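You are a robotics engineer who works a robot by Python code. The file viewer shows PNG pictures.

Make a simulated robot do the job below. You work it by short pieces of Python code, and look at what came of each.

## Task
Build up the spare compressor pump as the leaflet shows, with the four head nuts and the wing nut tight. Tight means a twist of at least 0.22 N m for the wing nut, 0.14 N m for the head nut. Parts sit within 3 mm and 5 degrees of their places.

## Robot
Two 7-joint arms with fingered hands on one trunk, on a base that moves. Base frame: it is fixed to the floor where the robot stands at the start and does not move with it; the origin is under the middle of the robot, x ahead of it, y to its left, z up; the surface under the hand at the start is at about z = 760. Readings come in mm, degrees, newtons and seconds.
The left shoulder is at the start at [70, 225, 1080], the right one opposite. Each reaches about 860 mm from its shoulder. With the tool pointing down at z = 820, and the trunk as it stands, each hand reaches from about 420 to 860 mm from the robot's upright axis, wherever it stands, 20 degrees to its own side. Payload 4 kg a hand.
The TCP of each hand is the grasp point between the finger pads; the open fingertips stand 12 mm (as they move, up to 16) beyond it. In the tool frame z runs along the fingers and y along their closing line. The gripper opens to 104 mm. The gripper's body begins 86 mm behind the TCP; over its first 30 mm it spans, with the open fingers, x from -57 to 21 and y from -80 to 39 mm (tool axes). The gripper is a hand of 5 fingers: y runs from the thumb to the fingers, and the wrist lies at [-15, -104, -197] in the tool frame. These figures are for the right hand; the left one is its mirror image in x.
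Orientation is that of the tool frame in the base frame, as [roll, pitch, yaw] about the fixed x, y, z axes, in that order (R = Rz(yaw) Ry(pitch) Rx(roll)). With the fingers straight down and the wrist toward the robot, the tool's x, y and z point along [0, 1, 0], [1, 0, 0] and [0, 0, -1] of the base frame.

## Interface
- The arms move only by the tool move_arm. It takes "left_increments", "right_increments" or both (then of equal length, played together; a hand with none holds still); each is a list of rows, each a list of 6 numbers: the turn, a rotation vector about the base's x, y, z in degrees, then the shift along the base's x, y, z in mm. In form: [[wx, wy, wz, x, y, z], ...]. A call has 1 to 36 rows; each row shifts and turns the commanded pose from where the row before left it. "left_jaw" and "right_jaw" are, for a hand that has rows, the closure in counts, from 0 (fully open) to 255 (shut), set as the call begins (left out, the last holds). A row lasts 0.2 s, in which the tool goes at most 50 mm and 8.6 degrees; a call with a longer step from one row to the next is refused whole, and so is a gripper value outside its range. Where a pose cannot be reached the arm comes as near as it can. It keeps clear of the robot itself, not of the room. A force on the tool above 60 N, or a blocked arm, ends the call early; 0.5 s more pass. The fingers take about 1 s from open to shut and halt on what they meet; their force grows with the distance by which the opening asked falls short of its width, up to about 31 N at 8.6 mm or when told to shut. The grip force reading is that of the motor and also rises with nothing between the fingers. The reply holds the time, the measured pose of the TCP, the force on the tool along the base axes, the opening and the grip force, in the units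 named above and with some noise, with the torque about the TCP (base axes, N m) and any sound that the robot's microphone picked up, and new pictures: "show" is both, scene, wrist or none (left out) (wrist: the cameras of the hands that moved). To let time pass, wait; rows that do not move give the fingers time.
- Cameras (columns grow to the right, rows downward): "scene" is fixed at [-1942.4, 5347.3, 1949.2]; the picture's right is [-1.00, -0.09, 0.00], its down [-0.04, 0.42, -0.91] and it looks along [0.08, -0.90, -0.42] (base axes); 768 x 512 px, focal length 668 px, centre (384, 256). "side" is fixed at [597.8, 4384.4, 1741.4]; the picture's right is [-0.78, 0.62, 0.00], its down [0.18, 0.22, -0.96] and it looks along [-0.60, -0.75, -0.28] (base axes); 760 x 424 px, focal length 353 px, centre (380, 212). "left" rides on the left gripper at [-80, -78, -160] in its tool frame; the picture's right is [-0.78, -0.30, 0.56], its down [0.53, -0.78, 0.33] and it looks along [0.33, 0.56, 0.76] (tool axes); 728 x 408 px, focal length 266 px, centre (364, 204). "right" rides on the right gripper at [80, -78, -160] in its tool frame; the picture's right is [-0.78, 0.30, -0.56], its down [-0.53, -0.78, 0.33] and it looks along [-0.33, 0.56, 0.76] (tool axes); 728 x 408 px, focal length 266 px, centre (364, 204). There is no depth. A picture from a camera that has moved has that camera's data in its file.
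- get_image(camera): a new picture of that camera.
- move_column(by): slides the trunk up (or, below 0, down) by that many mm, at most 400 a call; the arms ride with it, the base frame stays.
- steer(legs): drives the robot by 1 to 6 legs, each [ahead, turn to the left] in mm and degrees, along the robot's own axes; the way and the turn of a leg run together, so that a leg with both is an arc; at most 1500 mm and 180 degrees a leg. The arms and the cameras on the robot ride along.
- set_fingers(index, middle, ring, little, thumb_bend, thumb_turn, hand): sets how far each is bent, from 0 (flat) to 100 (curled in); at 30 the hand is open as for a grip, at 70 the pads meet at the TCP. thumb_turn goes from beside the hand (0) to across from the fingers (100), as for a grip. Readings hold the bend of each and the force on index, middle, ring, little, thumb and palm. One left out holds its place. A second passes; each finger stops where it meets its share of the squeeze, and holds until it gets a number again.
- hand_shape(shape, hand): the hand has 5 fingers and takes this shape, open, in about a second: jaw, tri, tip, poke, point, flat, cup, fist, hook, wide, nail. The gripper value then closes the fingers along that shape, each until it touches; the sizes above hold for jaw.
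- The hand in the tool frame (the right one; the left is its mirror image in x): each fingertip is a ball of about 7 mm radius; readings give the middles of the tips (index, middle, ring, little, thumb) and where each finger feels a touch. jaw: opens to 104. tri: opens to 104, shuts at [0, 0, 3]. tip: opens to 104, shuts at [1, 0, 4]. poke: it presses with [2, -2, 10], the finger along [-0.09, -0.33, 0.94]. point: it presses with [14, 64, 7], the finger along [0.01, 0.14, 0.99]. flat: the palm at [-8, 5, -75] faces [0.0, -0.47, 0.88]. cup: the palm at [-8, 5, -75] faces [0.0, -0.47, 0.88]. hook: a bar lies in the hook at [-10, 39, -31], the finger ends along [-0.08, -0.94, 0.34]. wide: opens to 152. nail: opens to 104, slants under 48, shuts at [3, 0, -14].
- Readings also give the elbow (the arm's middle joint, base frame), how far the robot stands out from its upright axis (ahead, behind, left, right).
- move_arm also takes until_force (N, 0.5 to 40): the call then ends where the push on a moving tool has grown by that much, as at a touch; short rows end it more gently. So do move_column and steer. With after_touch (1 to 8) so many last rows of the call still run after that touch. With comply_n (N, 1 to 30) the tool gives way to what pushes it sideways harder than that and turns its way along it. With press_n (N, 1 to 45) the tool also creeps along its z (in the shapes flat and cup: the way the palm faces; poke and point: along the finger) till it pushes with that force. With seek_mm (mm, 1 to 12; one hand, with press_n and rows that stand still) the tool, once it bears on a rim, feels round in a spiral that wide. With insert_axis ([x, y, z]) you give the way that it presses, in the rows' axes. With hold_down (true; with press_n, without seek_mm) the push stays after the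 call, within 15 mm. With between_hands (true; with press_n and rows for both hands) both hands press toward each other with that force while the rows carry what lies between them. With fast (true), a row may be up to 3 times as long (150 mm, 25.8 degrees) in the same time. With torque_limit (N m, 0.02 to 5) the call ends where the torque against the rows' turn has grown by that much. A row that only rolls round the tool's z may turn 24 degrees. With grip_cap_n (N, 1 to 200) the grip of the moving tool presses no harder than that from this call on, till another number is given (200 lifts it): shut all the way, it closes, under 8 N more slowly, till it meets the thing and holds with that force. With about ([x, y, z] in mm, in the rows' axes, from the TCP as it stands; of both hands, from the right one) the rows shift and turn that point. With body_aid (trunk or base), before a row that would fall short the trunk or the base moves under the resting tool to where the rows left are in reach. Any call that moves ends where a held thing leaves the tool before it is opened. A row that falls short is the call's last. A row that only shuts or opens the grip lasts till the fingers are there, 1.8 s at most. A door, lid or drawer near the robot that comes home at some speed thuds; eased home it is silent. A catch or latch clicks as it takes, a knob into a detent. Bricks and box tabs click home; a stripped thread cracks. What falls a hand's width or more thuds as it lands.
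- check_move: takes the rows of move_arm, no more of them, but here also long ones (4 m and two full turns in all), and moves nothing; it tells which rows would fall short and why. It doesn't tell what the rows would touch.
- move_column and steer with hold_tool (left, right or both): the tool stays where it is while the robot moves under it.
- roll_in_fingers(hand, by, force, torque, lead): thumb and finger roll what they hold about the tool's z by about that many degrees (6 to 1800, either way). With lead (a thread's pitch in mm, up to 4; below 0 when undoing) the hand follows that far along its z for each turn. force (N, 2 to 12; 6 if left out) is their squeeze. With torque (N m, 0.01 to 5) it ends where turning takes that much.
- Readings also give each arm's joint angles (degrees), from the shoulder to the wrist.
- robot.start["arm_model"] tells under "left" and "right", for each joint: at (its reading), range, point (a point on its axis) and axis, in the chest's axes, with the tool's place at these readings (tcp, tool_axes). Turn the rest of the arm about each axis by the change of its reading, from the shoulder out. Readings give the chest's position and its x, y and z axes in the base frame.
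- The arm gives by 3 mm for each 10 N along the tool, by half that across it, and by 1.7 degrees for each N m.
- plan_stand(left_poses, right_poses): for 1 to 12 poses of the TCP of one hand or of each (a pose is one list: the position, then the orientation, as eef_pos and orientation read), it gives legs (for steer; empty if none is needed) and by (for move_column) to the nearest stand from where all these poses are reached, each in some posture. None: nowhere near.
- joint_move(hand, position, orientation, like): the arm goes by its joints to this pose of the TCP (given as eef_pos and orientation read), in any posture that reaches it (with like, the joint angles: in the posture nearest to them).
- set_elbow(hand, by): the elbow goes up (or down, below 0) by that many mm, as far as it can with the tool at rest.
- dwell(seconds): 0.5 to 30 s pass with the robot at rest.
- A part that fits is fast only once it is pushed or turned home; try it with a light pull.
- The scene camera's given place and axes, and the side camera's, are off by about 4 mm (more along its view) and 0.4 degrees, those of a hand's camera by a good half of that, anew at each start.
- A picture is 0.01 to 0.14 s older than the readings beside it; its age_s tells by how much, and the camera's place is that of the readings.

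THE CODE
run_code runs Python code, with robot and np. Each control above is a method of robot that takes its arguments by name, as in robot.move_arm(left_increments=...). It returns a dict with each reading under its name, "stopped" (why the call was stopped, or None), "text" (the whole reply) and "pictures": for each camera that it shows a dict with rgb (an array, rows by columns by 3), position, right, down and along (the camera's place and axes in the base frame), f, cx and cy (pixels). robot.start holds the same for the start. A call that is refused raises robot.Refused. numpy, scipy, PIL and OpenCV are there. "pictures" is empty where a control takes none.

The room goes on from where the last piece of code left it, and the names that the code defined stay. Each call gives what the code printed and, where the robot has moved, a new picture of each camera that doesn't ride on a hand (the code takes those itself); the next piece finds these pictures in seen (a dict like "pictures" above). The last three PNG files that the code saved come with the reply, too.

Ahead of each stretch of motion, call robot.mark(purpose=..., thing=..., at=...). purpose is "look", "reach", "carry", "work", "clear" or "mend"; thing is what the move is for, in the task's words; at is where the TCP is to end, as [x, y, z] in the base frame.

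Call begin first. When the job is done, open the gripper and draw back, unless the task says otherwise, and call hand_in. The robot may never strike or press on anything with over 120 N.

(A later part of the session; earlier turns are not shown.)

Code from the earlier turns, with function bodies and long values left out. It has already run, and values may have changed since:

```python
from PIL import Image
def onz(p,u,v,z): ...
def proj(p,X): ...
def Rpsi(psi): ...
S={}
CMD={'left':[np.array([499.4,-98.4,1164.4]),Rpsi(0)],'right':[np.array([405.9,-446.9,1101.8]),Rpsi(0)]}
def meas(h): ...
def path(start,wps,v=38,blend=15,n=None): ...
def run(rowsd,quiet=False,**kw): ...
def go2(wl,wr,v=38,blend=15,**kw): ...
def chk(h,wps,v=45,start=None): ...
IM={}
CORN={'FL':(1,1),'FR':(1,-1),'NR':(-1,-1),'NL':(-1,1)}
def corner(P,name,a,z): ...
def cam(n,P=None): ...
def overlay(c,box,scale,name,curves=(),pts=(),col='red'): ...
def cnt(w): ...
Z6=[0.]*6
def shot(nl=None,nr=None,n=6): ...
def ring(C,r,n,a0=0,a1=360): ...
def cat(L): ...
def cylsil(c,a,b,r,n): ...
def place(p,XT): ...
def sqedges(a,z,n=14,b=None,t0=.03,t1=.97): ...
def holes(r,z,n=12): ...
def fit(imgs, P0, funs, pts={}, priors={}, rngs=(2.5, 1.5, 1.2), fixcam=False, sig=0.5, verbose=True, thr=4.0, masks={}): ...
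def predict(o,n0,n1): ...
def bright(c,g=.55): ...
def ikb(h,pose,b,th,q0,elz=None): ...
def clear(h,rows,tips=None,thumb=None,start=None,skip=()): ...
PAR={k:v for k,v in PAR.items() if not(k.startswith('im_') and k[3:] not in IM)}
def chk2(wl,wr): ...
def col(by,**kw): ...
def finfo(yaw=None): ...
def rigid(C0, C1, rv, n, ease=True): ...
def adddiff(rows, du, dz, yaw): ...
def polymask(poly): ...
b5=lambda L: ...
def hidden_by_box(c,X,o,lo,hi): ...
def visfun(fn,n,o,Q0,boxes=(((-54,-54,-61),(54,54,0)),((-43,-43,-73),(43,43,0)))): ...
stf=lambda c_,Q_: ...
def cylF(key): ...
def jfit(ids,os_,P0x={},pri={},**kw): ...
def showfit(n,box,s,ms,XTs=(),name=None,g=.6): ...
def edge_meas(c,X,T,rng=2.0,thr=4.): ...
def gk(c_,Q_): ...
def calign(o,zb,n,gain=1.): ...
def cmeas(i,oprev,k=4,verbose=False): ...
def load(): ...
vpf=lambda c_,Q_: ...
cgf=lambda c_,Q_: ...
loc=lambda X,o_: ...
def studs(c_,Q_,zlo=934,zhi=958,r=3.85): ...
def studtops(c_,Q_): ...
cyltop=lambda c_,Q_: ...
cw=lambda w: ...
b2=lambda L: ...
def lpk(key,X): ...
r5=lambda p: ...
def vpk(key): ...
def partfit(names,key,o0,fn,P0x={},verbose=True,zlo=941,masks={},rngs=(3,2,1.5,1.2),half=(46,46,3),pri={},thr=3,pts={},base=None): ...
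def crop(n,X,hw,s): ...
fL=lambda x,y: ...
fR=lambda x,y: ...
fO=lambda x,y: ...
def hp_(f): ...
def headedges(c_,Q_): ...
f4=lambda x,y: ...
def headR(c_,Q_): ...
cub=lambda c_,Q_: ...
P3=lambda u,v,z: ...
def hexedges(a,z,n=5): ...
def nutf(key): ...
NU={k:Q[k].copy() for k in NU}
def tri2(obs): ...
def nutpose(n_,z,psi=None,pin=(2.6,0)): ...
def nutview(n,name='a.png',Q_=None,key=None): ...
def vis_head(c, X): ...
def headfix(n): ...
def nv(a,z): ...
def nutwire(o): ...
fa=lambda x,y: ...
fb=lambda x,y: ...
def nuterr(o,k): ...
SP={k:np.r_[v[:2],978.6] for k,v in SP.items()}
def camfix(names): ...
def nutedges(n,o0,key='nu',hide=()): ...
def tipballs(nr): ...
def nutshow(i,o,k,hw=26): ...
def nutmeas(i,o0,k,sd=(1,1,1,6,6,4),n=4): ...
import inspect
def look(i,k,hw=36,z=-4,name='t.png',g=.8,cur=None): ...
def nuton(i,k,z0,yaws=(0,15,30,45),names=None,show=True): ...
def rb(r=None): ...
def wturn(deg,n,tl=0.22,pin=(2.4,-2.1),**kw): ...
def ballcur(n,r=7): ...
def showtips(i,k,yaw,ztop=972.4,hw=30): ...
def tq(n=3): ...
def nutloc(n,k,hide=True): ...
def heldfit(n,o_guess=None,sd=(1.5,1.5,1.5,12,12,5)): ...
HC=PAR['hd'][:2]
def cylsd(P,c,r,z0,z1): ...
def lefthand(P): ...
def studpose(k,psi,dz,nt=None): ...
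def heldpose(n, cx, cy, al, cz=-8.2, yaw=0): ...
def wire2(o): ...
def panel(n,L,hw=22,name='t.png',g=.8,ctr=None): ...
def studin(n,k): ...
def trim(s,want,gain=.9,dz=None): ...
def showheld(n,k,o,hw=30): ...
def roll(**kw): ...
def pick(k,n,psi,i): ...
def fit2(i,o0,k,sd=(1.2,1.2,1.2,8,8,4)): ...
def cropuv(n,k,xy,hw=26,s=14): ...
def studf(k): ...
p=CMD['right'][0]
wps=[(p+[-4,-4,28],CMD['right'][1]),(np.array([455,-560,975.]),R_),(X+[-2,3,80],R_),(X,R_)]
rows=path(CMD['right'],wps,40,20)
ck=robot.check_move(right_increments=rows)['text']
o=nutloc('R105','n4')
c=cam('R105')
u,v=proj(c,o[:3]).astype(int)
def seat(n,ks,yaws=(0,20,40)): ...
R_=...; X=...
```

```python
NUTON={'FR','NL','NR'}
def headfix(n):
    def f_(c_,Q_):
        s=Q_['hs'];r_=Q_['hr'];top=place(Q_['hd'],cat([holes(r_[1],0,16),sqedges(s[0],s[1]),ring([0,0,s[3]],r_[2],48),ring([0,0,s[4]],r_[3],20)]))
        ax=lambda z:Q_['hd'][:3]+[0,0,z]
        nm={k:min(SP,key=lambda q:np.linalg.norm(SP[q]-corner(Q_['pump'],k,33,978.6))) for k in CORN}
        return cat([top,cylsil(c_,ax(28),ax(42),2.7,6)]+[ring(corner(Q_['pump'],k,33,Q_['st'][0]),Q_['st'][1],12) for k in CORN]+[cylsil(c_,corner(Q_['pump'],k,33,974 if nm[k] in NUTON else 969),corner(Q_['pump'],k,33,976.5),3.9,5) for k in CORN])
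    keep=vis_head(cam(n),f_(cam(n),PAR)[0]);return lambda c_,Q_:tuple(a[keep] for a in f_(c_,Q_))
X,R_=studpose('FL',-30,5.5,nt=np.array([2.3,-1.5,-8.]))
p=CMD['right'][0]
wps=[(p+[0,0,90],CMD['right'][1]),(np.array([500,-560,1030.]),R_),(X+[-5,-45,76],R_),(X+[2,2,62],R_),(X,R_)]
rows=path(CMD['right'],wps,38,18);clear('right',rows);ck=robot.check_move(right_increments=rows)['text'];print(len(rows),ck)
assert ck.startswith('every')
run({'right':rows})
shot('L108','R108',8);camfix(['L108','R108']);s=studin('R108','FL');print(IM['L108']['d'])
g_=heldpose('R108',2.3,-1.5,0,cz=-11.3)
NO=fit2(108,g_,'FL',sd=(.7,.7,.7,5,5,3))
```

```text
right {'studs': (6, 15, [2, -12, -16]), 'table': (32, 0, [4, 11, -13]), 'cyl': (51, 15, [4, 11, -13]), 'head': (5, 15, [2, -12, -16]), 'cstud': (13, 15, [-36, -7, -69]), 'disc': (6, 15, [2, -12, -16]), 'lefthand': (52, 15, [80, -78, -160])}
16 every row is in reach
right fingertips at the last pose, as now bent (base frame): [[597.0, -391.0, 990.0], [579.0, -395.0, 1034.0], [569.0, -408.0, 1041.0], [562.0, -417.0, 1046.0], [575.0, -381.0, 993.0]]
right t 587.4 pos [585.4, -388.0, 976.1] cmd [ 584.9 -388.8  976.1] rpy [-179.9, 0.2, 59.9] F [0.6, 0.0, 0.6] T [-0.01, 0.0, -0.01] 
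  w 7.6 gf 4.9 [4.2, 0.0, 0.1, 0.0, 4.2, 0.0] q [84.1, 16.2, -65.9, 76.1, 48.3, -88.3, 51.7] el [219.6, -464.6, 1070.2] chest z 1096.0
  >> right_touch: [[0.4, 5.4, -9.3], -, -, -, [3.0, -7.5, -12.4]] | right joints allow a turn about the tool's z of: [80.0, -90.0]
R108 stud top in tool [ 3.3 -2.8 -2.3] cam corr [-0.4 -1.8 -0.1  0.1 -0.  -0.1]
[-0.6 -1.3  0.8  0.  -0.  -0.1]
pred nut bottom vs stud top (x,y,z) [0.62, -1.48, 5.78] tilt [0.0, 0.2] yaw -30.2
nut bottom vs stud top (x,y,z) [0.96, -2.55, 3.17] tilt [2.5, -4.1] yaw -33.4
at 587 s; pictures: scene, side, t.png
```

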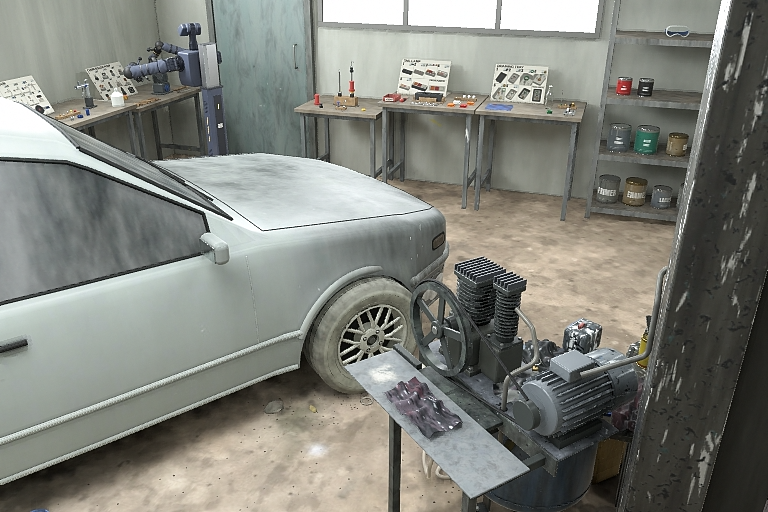

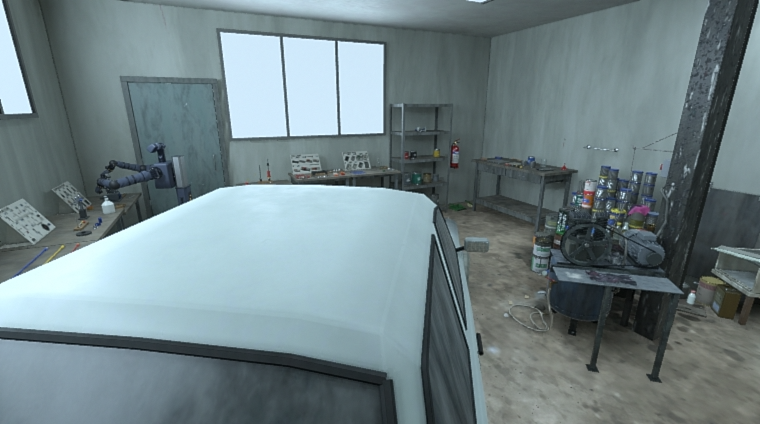

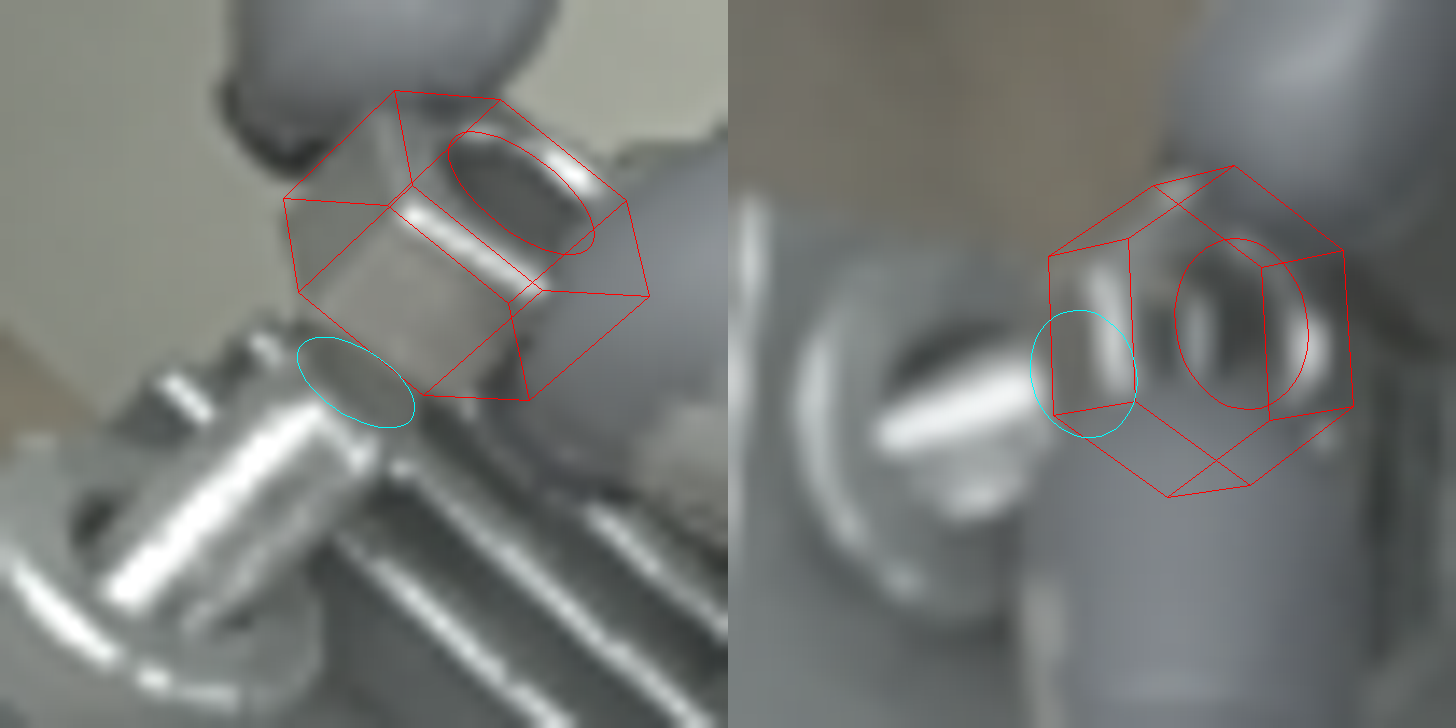

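```python
T0=tri2([('L108',cropuv('L108','FL',(515,200))),('R108',cropuv('R108','FL',(497,335)))]);print(T0-SP['FL'])
e=((T0-SP['FL'])[:2]+np.array([.96,-2.55]))/2;print(e)
run({'right':[[0,0,0,float(-e[0]*.8),float(-e[1]*.8),-0.8]]},quiet=True);rb()
shot('L109','R109',8);camfix(['L109','R109']);s=studin('R109','FL')
o0=predict(np.r_[T0,0,0,-31],'R108','R109');NO=fit2(109,o0,'FL',sd=(.5,.5,.5,4,4,3))
```

```text
[ 0.3 -1.9  9.6]
[ 0.6 -2.2]
  >> right_touch: [[0.7, 5.3, -9.0], -, -, -, [2.7, -8.7, -12.2]] | right joints allow a turn about the tool's z of: [80.0, -90.0]
t 588.1 pos [585.6, -387.0, 975.6] yaw [-179.9, 0.1, 59.9] F [-0.8, -0.2, -0.3] T [-0.03, -0.01, -0.01] w 7.6 gf 4.9 [4.3, 0.0, 0.1, 0.1, 4.2, 0.0] 
   tips [4.4, 10.3, -12.1] [2.6, -13.7, -15.2] touch [[0.7, 5.3, -9.0], None, None, None, [2.7, -8.7, -12.2]] None
R109 stud top in tool [ 3.4 -1.8 -4.5] cam corr [-1.1 -2.9 -1.6 -0.1  0.  -0.1]
pred nut bottom vs stud top (x,y,z) [-0.59, -1.5, 0.86] tilt [-0.1, -0.0] yaw -31.0
nut bottom vs stud top (x,y,z) [-1.1, 0.12, 2.37] tilt [-1.9, 0.4] yaw -28.9
at 588 s; pictures: scene, side, t.png
```

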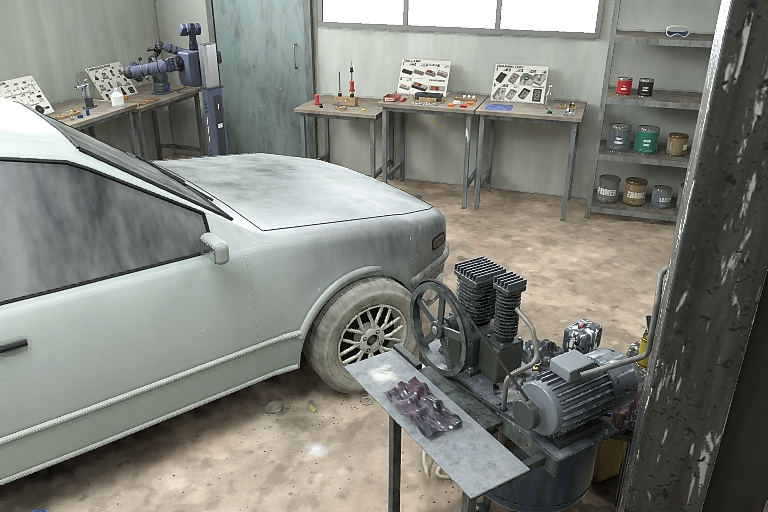

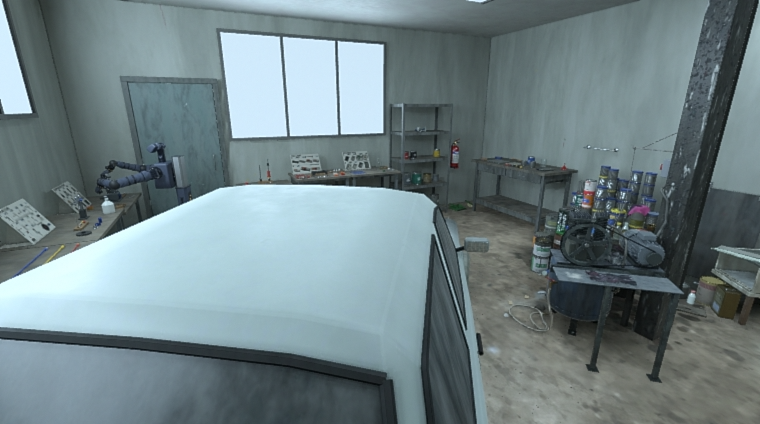

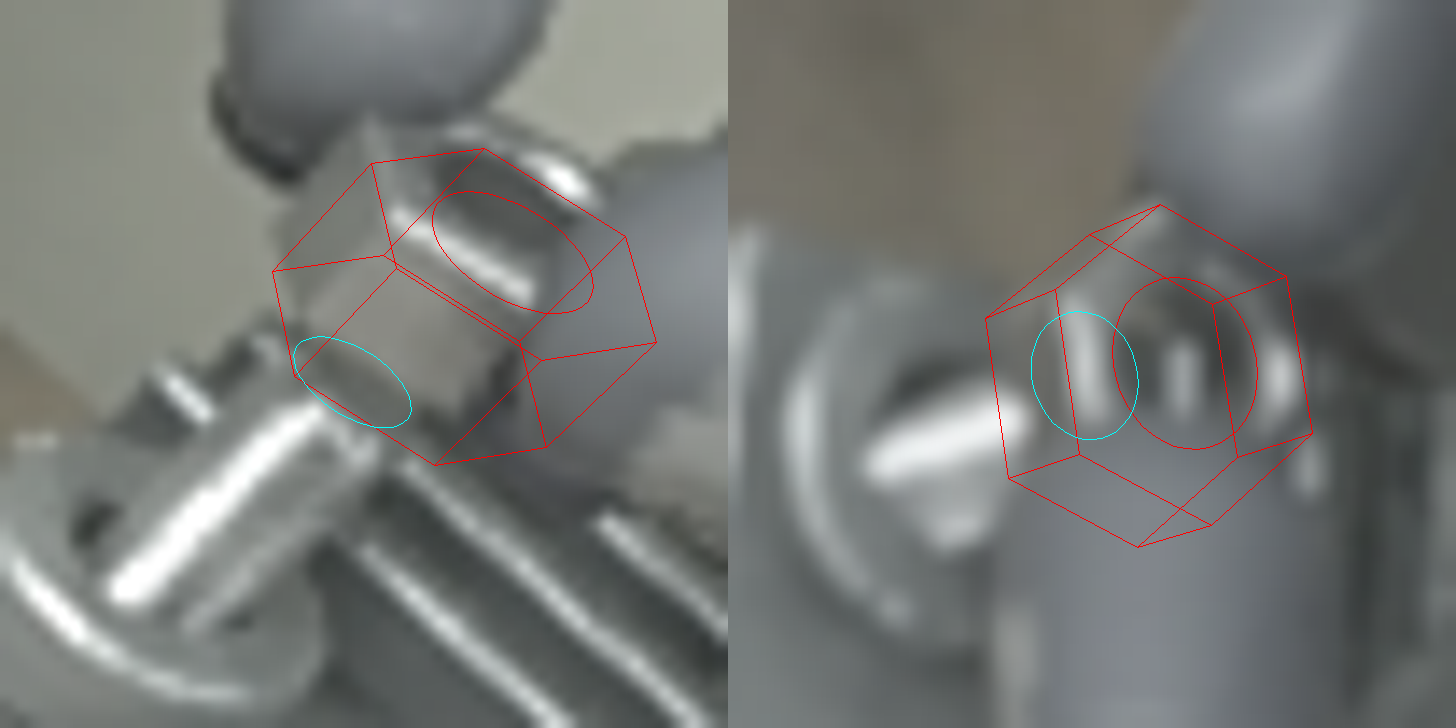

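```python
run({'right':[[0,0,0,-0.7,1.1,-0.3]]},quiet=True);rb()
shot('L110','R110',8);IM['L110']['d']=IM['L109']['d'].copy();camfix(['L110','R110']);s=studin('R110','FL')
W_=Image.new('RGB',(1456,1456))
for a_,i in enumerate((108,110)):
  for j,h in enumerate('LR'):
    c=cam(h+'108');u,v=proj(c,SP['FL']+[0,0,1]).astype(int);hw=26
    W_.paste(Image.fromarray(bright(cam(h+str(i)),.8)['rgb']).crop((u-hw,v-hw,u+hw,v+hw)).resize((728,728),Image.BICUBIC),(728*j,728*a_))
W_.save('t.png')
```

```text
>> right_touch: [[1.2, 4.5, -8.7], -, -, -, [2.8, -7.8, -12.1]] | right joints allow a turn about the tool's z of: [80.0, -90.0]
t 588.5 pos [584.6, -384.7, 975.8] yaw [-179.9, 0.1, 59.9] F [-1.0, -0.6, -0.3] T [0.01, 0.0, 0.01] w 7.6 gf 4.9 [4.2, 0.1, 0.0, 0.0, 4.2, 0.0] 
   tips [4.4, 10.3, -12.1] [2.6, -13.7, -15.2] touch [[1.2, 4.5, -8.7], None, None, None, [2.8, -7.8, -12.1]] None
R110 stud top in tool [ 0.6 -0.1 -3. ] cam corr [-0.7 -2.   0.1 -0.   0.  -0.1]
at 589 s; pictures: scene, side, t.png
```

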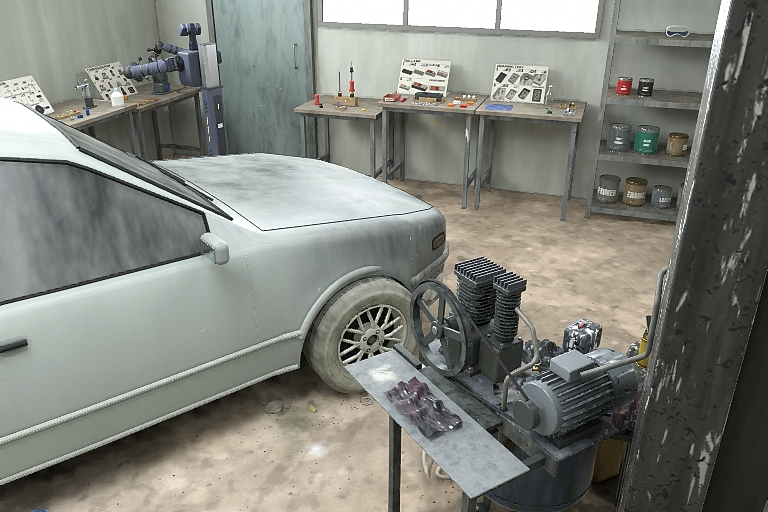

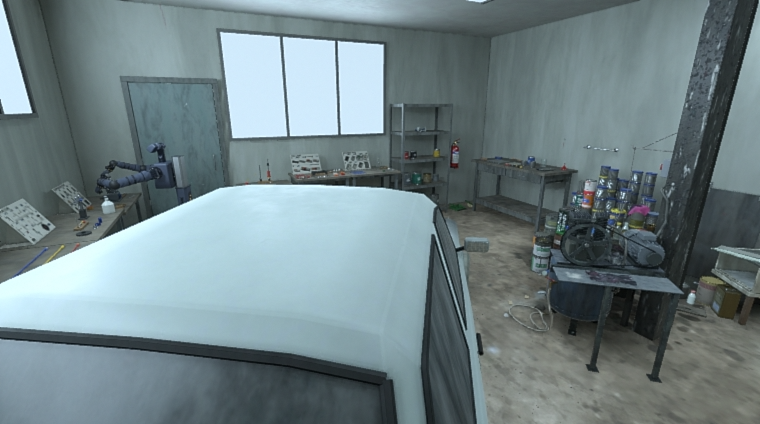

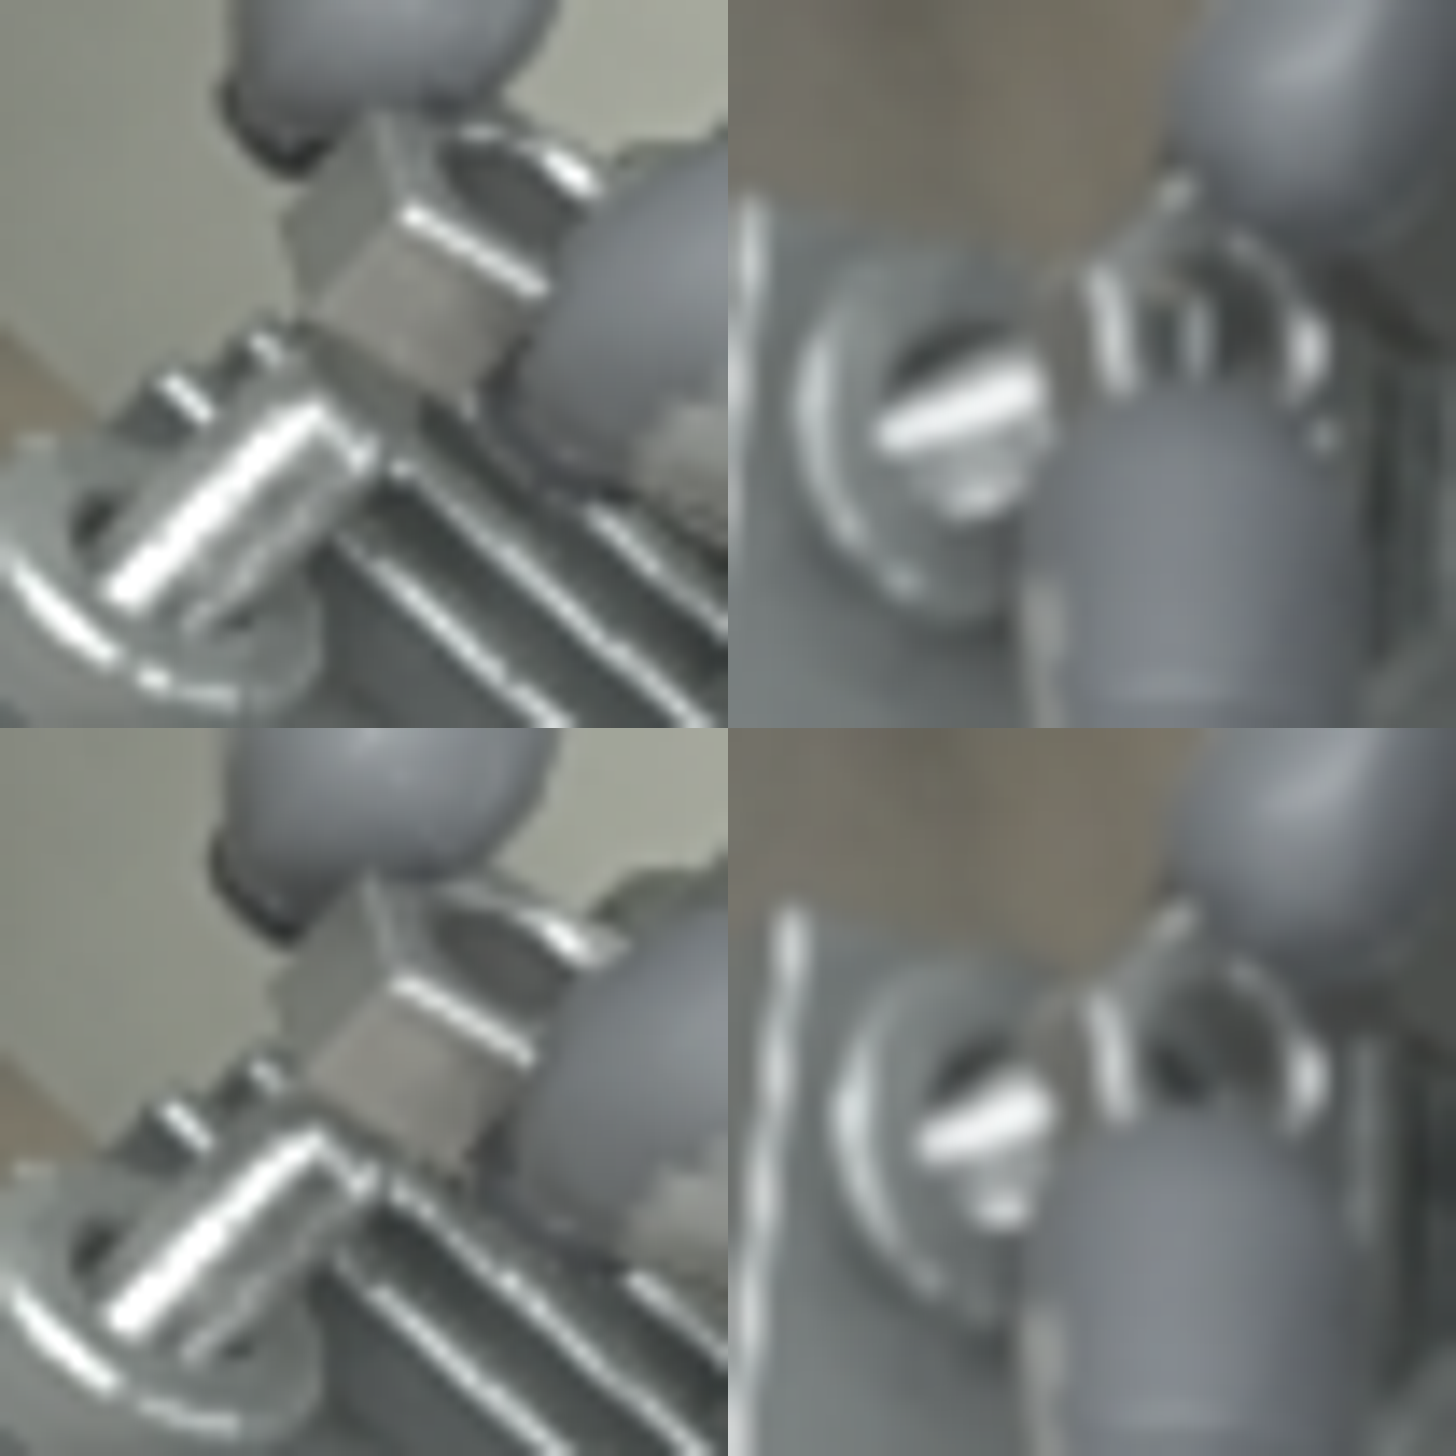

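```python
run({'right':[Z6]*10},press_n=2.2,quiet=True);rb()
shot('L111','R111',8);IM['L111']['d']=IM['L110']['d'].copy();camfix(['L111','R111']);s=studin('R111','FL');look(111,'FL',hw=26,z=-2)
```

```text
STOPPED: stopped in row 8 (right hand): the held thing left the tool; the commanded pose is now the measured one
  >> left_mean force: [0.13, 0.13, 0.0] | right_mean force: [0.06, -0.09, 0.1] | right joints allow a turn about the tool's z of: [80.0, -90.0] | heard: thud | stopped in row 8 (right hand): the held thing left the tool; the commanded pose is now the measured one
t 590.5 pos [584.3, -386.4, 971.2] yaw [-179.8, 0.1, 59.9] F [0.1, -0.3, 0.0] T [-0.01, 0.01, 0.02] w 0.1 gf 4.3 [0.0, 0.0, 0.0, 0.0, 0.0, 0.0] 
   tips [4.4, 4.1, -13.7] [2.2, -6.5, -14.9] touch None None
R111 stud top in tool [ 1.8 -1.6 -9. ] cam corr [-0.3 -2.1 -1.4  0.1 -0.2 -0. ]
at 591 s; pictures: scene, side, t.png
```

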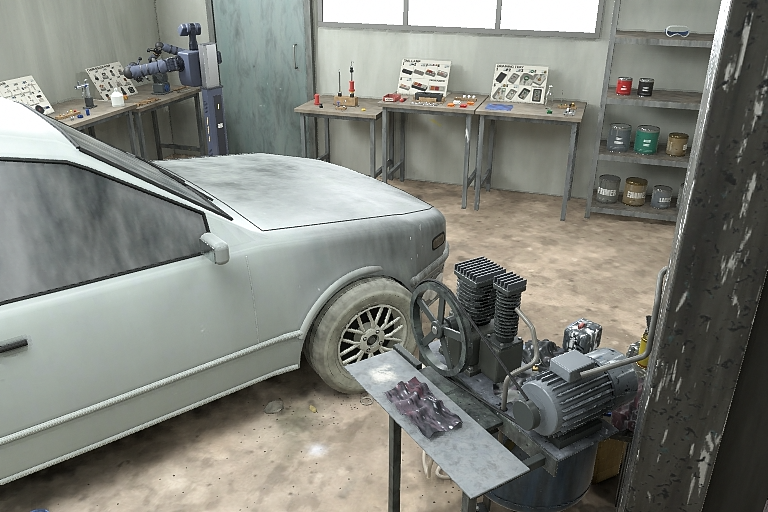

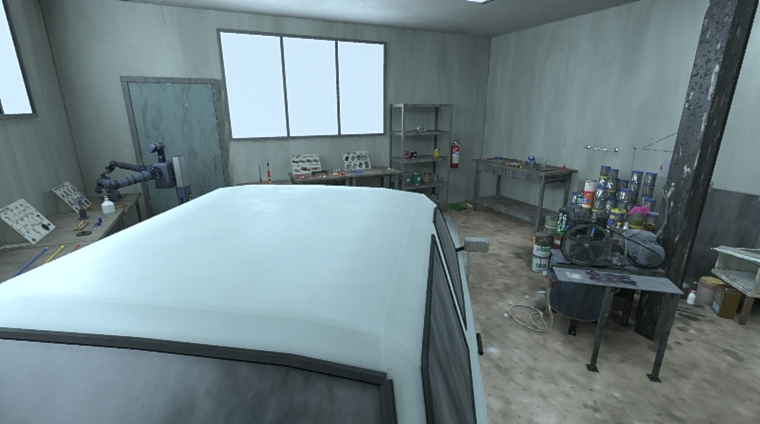

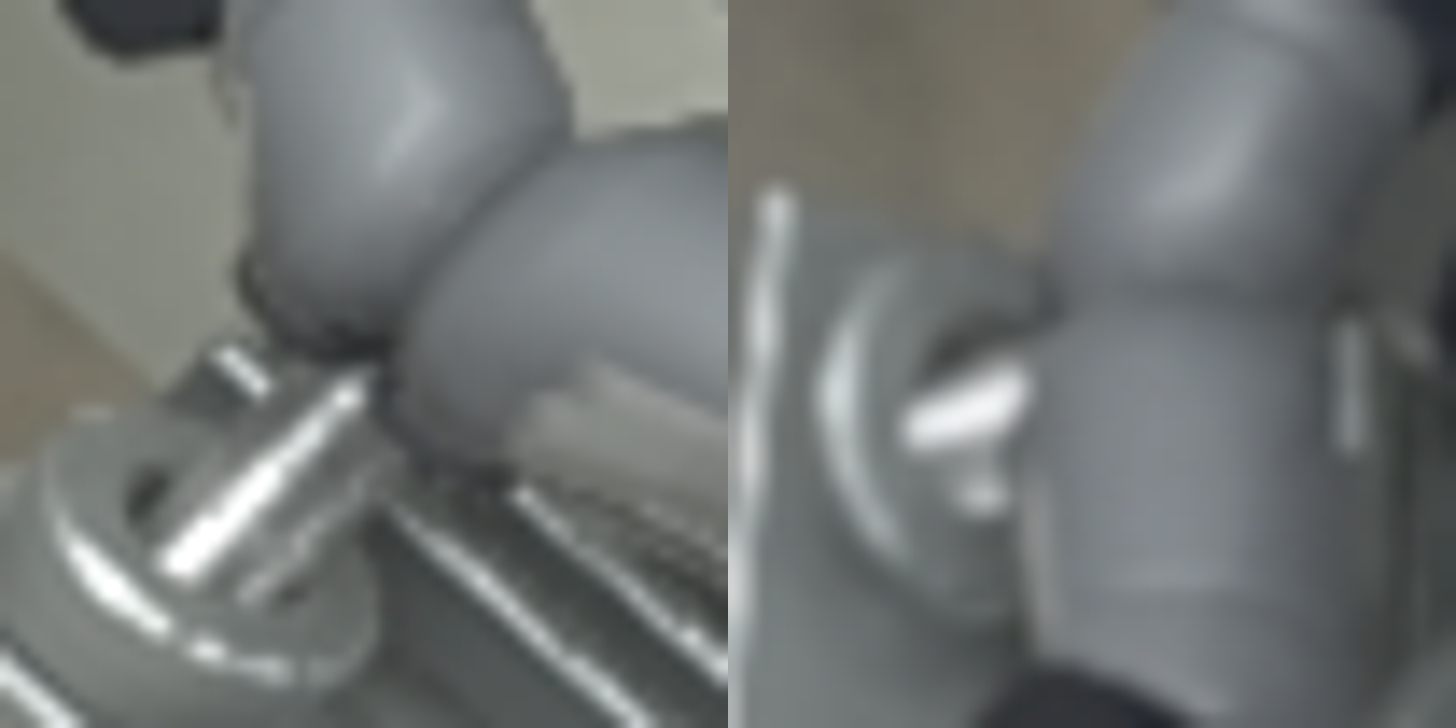

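```python
shot('L112','R112',8)
Image.fromarray(bright(cam('L112'),.8)['rgb']).resize((1456,816),Image.BICUBIC).save('a.png')
Image.fromarray(bright(cam('R112'),.8)['rgb']).resize((1456,816),Image.BICUBIC).save('b.png')
d=np.abs(cam('L112')['rgb'].astype(float)-cam('L110')['rgb'].astype(float)).max(2)
Image.fromarray(np.clip(d*5,0,255).astype(np.uint8)).resize((1456,816)).save('t.png')
```

```text
at 591 s; pictures: a.png, b.png, t.png
```

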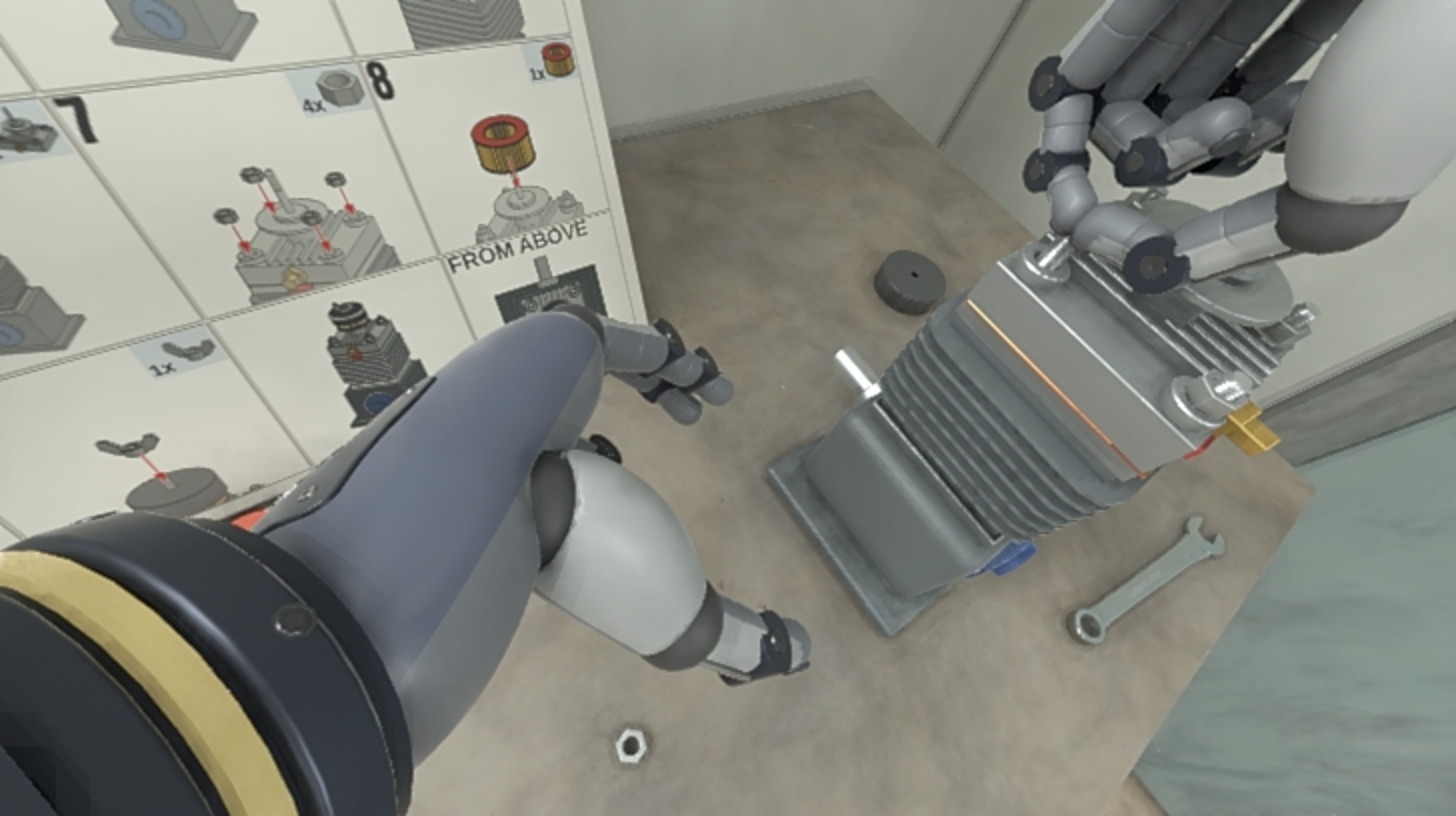

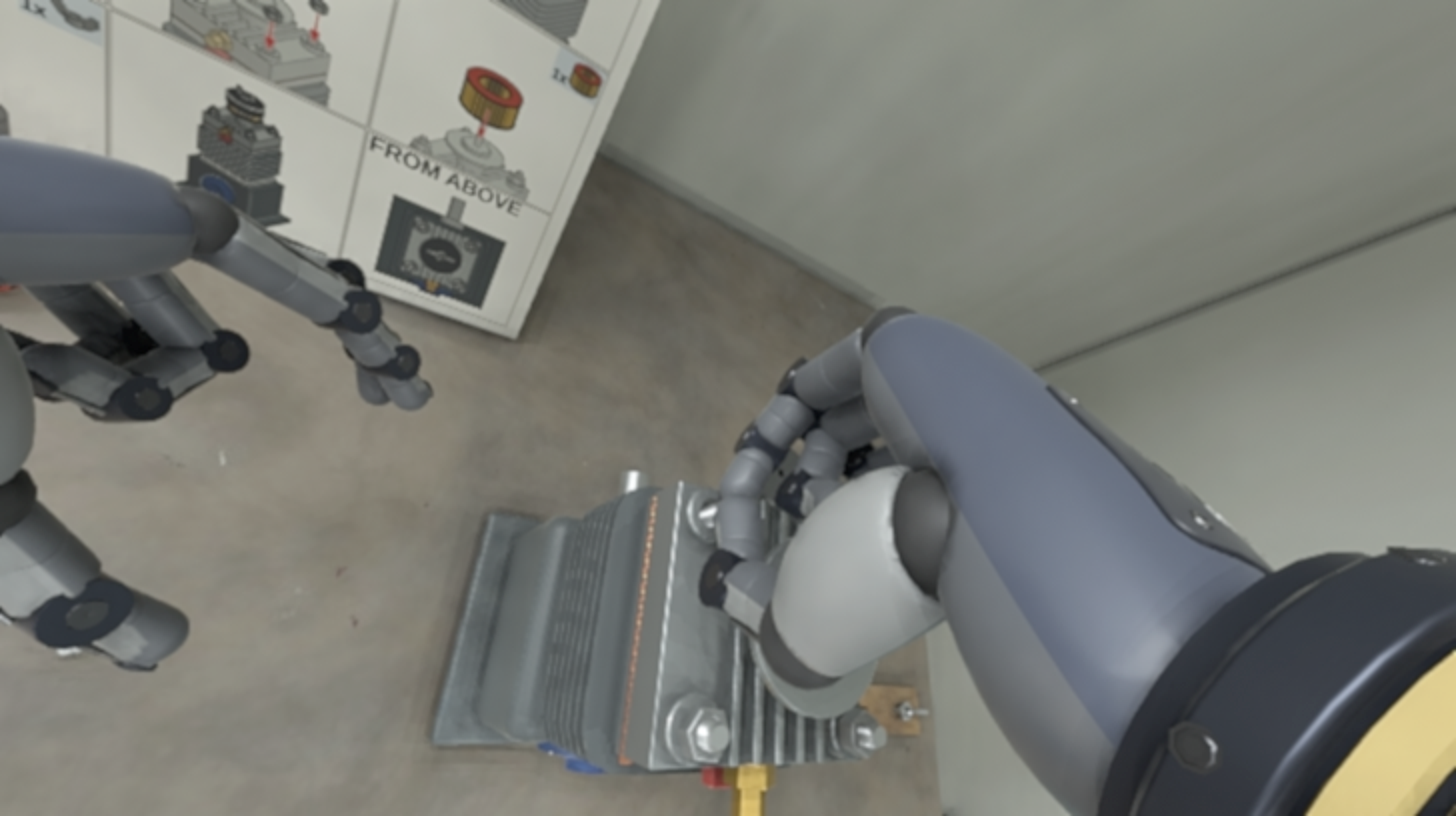

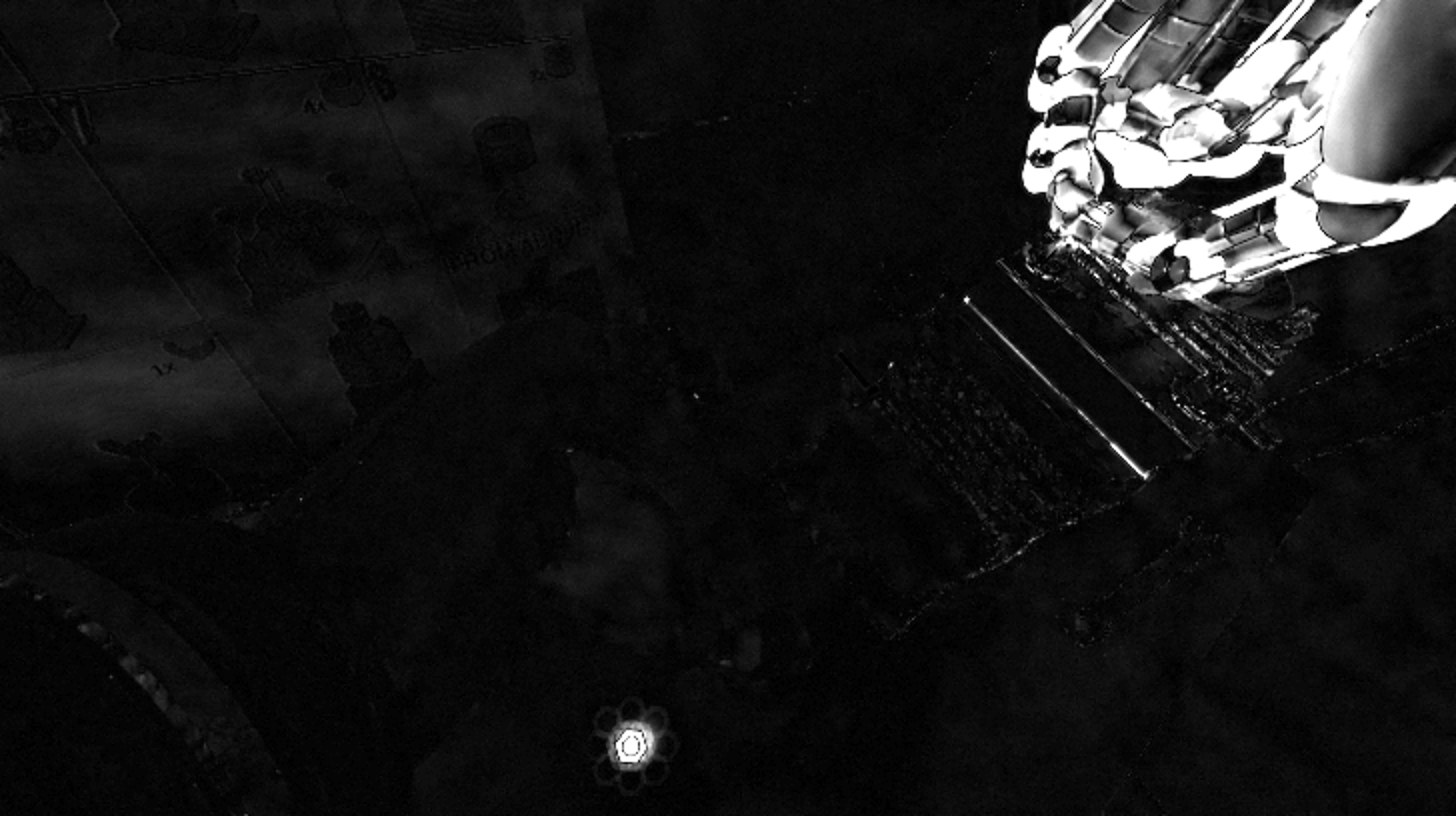

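```python
IM['L112']['d']=IM['L110']['d'].copy();camfix(['L112']);c=cam('L112')
P=onz(c,315.6,373,767.5);print(P,IM['L112']['d'])
best=[]
for y in (0,20,40):
    o0=np.r_[P,0,0,y]
    Q,ms=fit(['L112'],{'nu':o0},{'L112':[nutedges('L112',o0)]},rngs=(2.5,2,1.5,1.2),thr=2.5,fixcam=True,priors={'nu':(o0,np.array([3,3,.1,.3,.3,15]))},verbose=False);print(np.round(Q['nu'],1));best.append(Q['nu'].copy())
u,v=proj(c,P).astype(int)
W_=Image.new('RGB',(1440,480))
for j,o in enumerate(best):
    overlay(c,(u-15,v-15,u+15,v+15),16,'t.png',nutwire(o));W_.paste(Image.open('t.png'),(480*j,0))
W_.save('t.png')
for psi in (-30,-25,-20,85,95,105):
    X,R_=studpose('FL',psi,-14,nt=np.array([-2,-1.5,-4.7]));print(psi,end=' ');clear('left',[Z6],start=[X,R_],tips=[[-3,11,-13.5],[9,-4,-57],[25,-6,-65],[36.6,-6.5,-68],[-3,-13.5,-15]],skip=('studs','head','cyl','lefthand'))
    chk('left',[(X+[0,30,70],R_),(X,R_)])
```

```text
[ 575.2 -189.5  767.5] [-1.8 -2.9 -0.4  0.1  0.5 -0.2]
[ 575.2 -189.5  767.5   -0.     0.     5.4]
[ 575.2 -189.5  767.5   -0.     0.     6.3]
[ 575.2 -189.5  767.5   -0.     0.    65.6]
-30 left {'cstud': (18, 0, [-4, -22, -68]), 'disc': (3, 0, [-3, -15, -24])}
left hand would fall short: row 1, 2 (row 1: the arm would meet the other arm; short by 11.0 mm and 3.0 degrees; the last pose is in reach with the trunk moved by 150.0 mm; with body_aid the robot looks for a place from which the rows are in reach)
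left fingertips at the last pose, as now bent (base frame): [[627.0, -415.0, 956.0], [636.0, -401.0, 957.0], [595.0, -358.0, 1014.0], [599.0, -348.0, 1021.0], [545.0, -358.0, 956.0]]
-25 left {'cstud': (17, 0, [-4, -22, -68]), 'disc': (2, 0, [-3, -15, -24])}
left hand would fall short: row 1, 2 (row 1: the arm would meet the other arm; short by 17.0 mm and 5.0 degrees; the last pose is in reach with the trunk moved by 150.0 mm; with body_aid the robot looks for a place from which the rows are in reach)
left fingertips at the last pose, as now bent (base frame): [[629.0, -411.0, 956.0], [637.0, -397.0, 957.0], [592.0, -357.0, 1014.0], [596.0, -347.0, 1021.0], [543.0, -362.0, 956.0]]
-20 left {'cstud': (15, 0, [-5, -24, -76]), 'disc': (1, 0, [-3, -15, -24])}
left hand would fall short: row 1, 2 (row 1: the arm would meet the other arm; short by 23.0 mm and 7.0 degrees; the last pose is in reach with the trunk moved by 150.0 mm; with body_aid the robot looks for a place from which the rows are in reach)
left fingertips at the last pose, as now bent (base frame): [[631.0, -407.0, 956.0], [638.0, -392.0, 957.0], [590.0, -357.0, 1014.0], [593.0, -346.0, 1021.0], [541.0, -366.0, 956.0]]
85 left {'cstud': (12, 0, [37, -6, -68]), 'disc': (4, 0, [-3, -15, -24])}
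left hand would fall short: row 1, 2 (row 1: the arm would meet the other arm; short by 75.0 mm and 55.0 degrees; no clear posture reaches the last pose from here; it does with the base 200.0 mm ahead and 0.0 to the left and the trunk moved by 150.0; with body_aid the robot looks for a place from which the rows are in reach)
left fingertips at the last pose, as now bent (base frame): [[596.0, -334.0, 956.0], [581.0, -332.0, 957.0], [559.0, -387.0, 1014.0], [547.0, -387.0, 1021.0], [580.0, -432.0, 956.0]]
95 left {'cstud': (6, 0, [37, -6, -68]), 'disc': (6, 0, [-3, -15, -24])}
left hand would fall short: row 1, 2 (row 1: the arm would meet the other arm; short by 77.0 mm and 62.0 degrees; no clear posture reaches the last pose from here; it does with the base 200.0 mm ahead and 0.0 to the left and the trunk moved by 150.0; with body_aid the robot looks for a place from which the rows are in reach)
left fingertips at the last pose, as now bent (base frame): [[588.0, -333.0, 956.0], [572.0, -334.0, 957.0], [559.0, -392.0, 1014.0], [549.0, -394.0, 1021.0], [588.0, -433.0, 956.0]]
105 left {'cstud': (0, 0, [37, -6, -68]), 'disc': (8, 0, [-3, -15, -24])}
left hand would fall short: row 1, 2 (row 1: the arm would meet the other arm; short by 80.0 mm and 67.0 degrees; no clear posture reaches the last pose from here; it does with the base 200.0 mm ahead and 0.0 to the left and the trunk moved by 150.0; with body_aid the robot looks for a place from which the rows are in reach)
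left fingertips at the last pose, as now bent (base frame): [[579.0, -334.0, 956.0], [563.0, -337.0, 957.0], [561.0, -397.0, 1014.0], [551.0, -401.0, 1021.0], [597.0, -432.0, 956.0]]
at 591 s; pictures: scene, side, t.png
```

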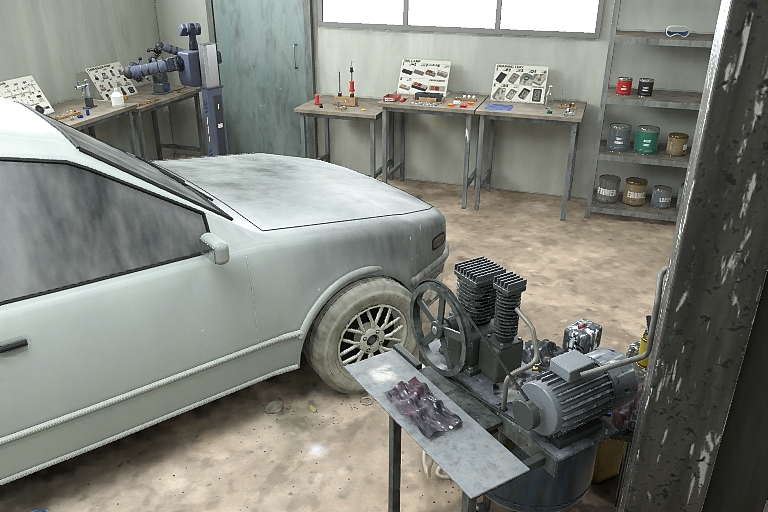

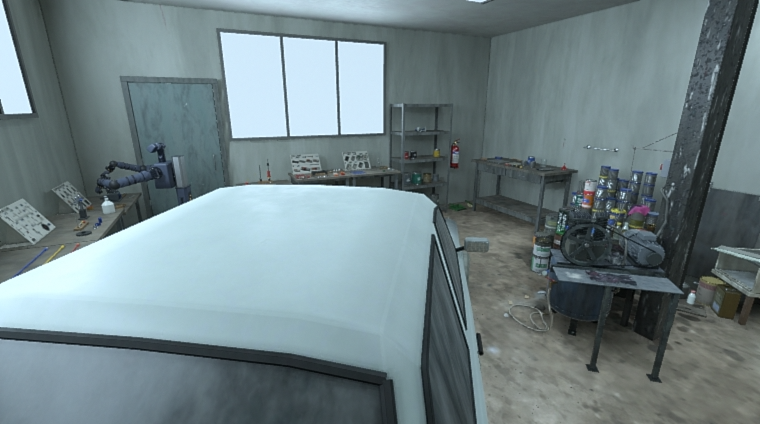

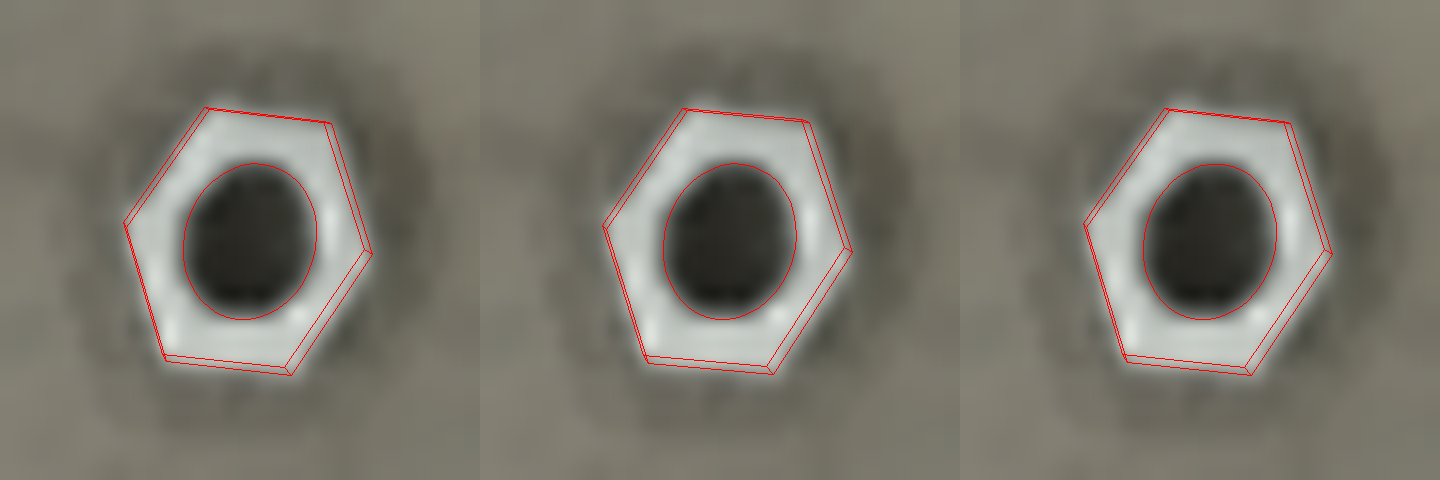

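```python
def campose(h,X,R_):
    sg=1 if h=='right' else -1
    r_=np.array([-.78,.30*sg,-.56*sg]);d_=np.array([-.53*sg,-.78,.33]);a_=np.array([-.33*sg,.56,.76])
    return dict(position=X+R_@[80*sg,-78,-160],right=R_@r_,down=R_@d_,along=R_@a_,f=266,cx=364,cy=204)
cand=[]
for psi in (20,35,50,60):
  for az in (245,260,275):
    for dist,hz in((200,110),(230,130)):
        R_=Rpsi(psi);C=SP['FL']+[dist*np.cos(np.radians(az)),dist*np.sin(np.radians(az)),hz];X=C-R_@[80,-78,-160]
        c=campose('right',X,R_);a=proj(c,SP['FL']);b=proj(c,SP['NL'])
        if 20<a[0]<708 and 20<a[1]<388 and 20<b[0]<708 and 20<b[1]<388: print(psi,az,dist,X.round(),a.round(),b.round())
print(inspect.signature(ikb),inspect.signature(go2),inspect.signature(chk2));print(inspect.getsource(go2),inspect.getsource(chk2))
```

```text
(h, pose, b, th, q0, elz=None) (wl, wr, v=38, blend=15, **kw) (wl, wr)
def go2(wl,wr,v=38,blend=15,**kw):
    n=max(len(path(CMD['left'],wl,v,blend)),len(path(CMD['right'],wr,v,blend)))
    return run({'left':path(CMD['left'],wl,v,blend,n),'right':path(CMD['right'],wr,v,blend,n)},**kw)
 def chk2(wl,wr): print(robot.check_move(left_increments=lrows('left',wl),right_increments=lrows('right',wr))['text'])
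at 591 s; pictures: none, as the robot has not moved
```

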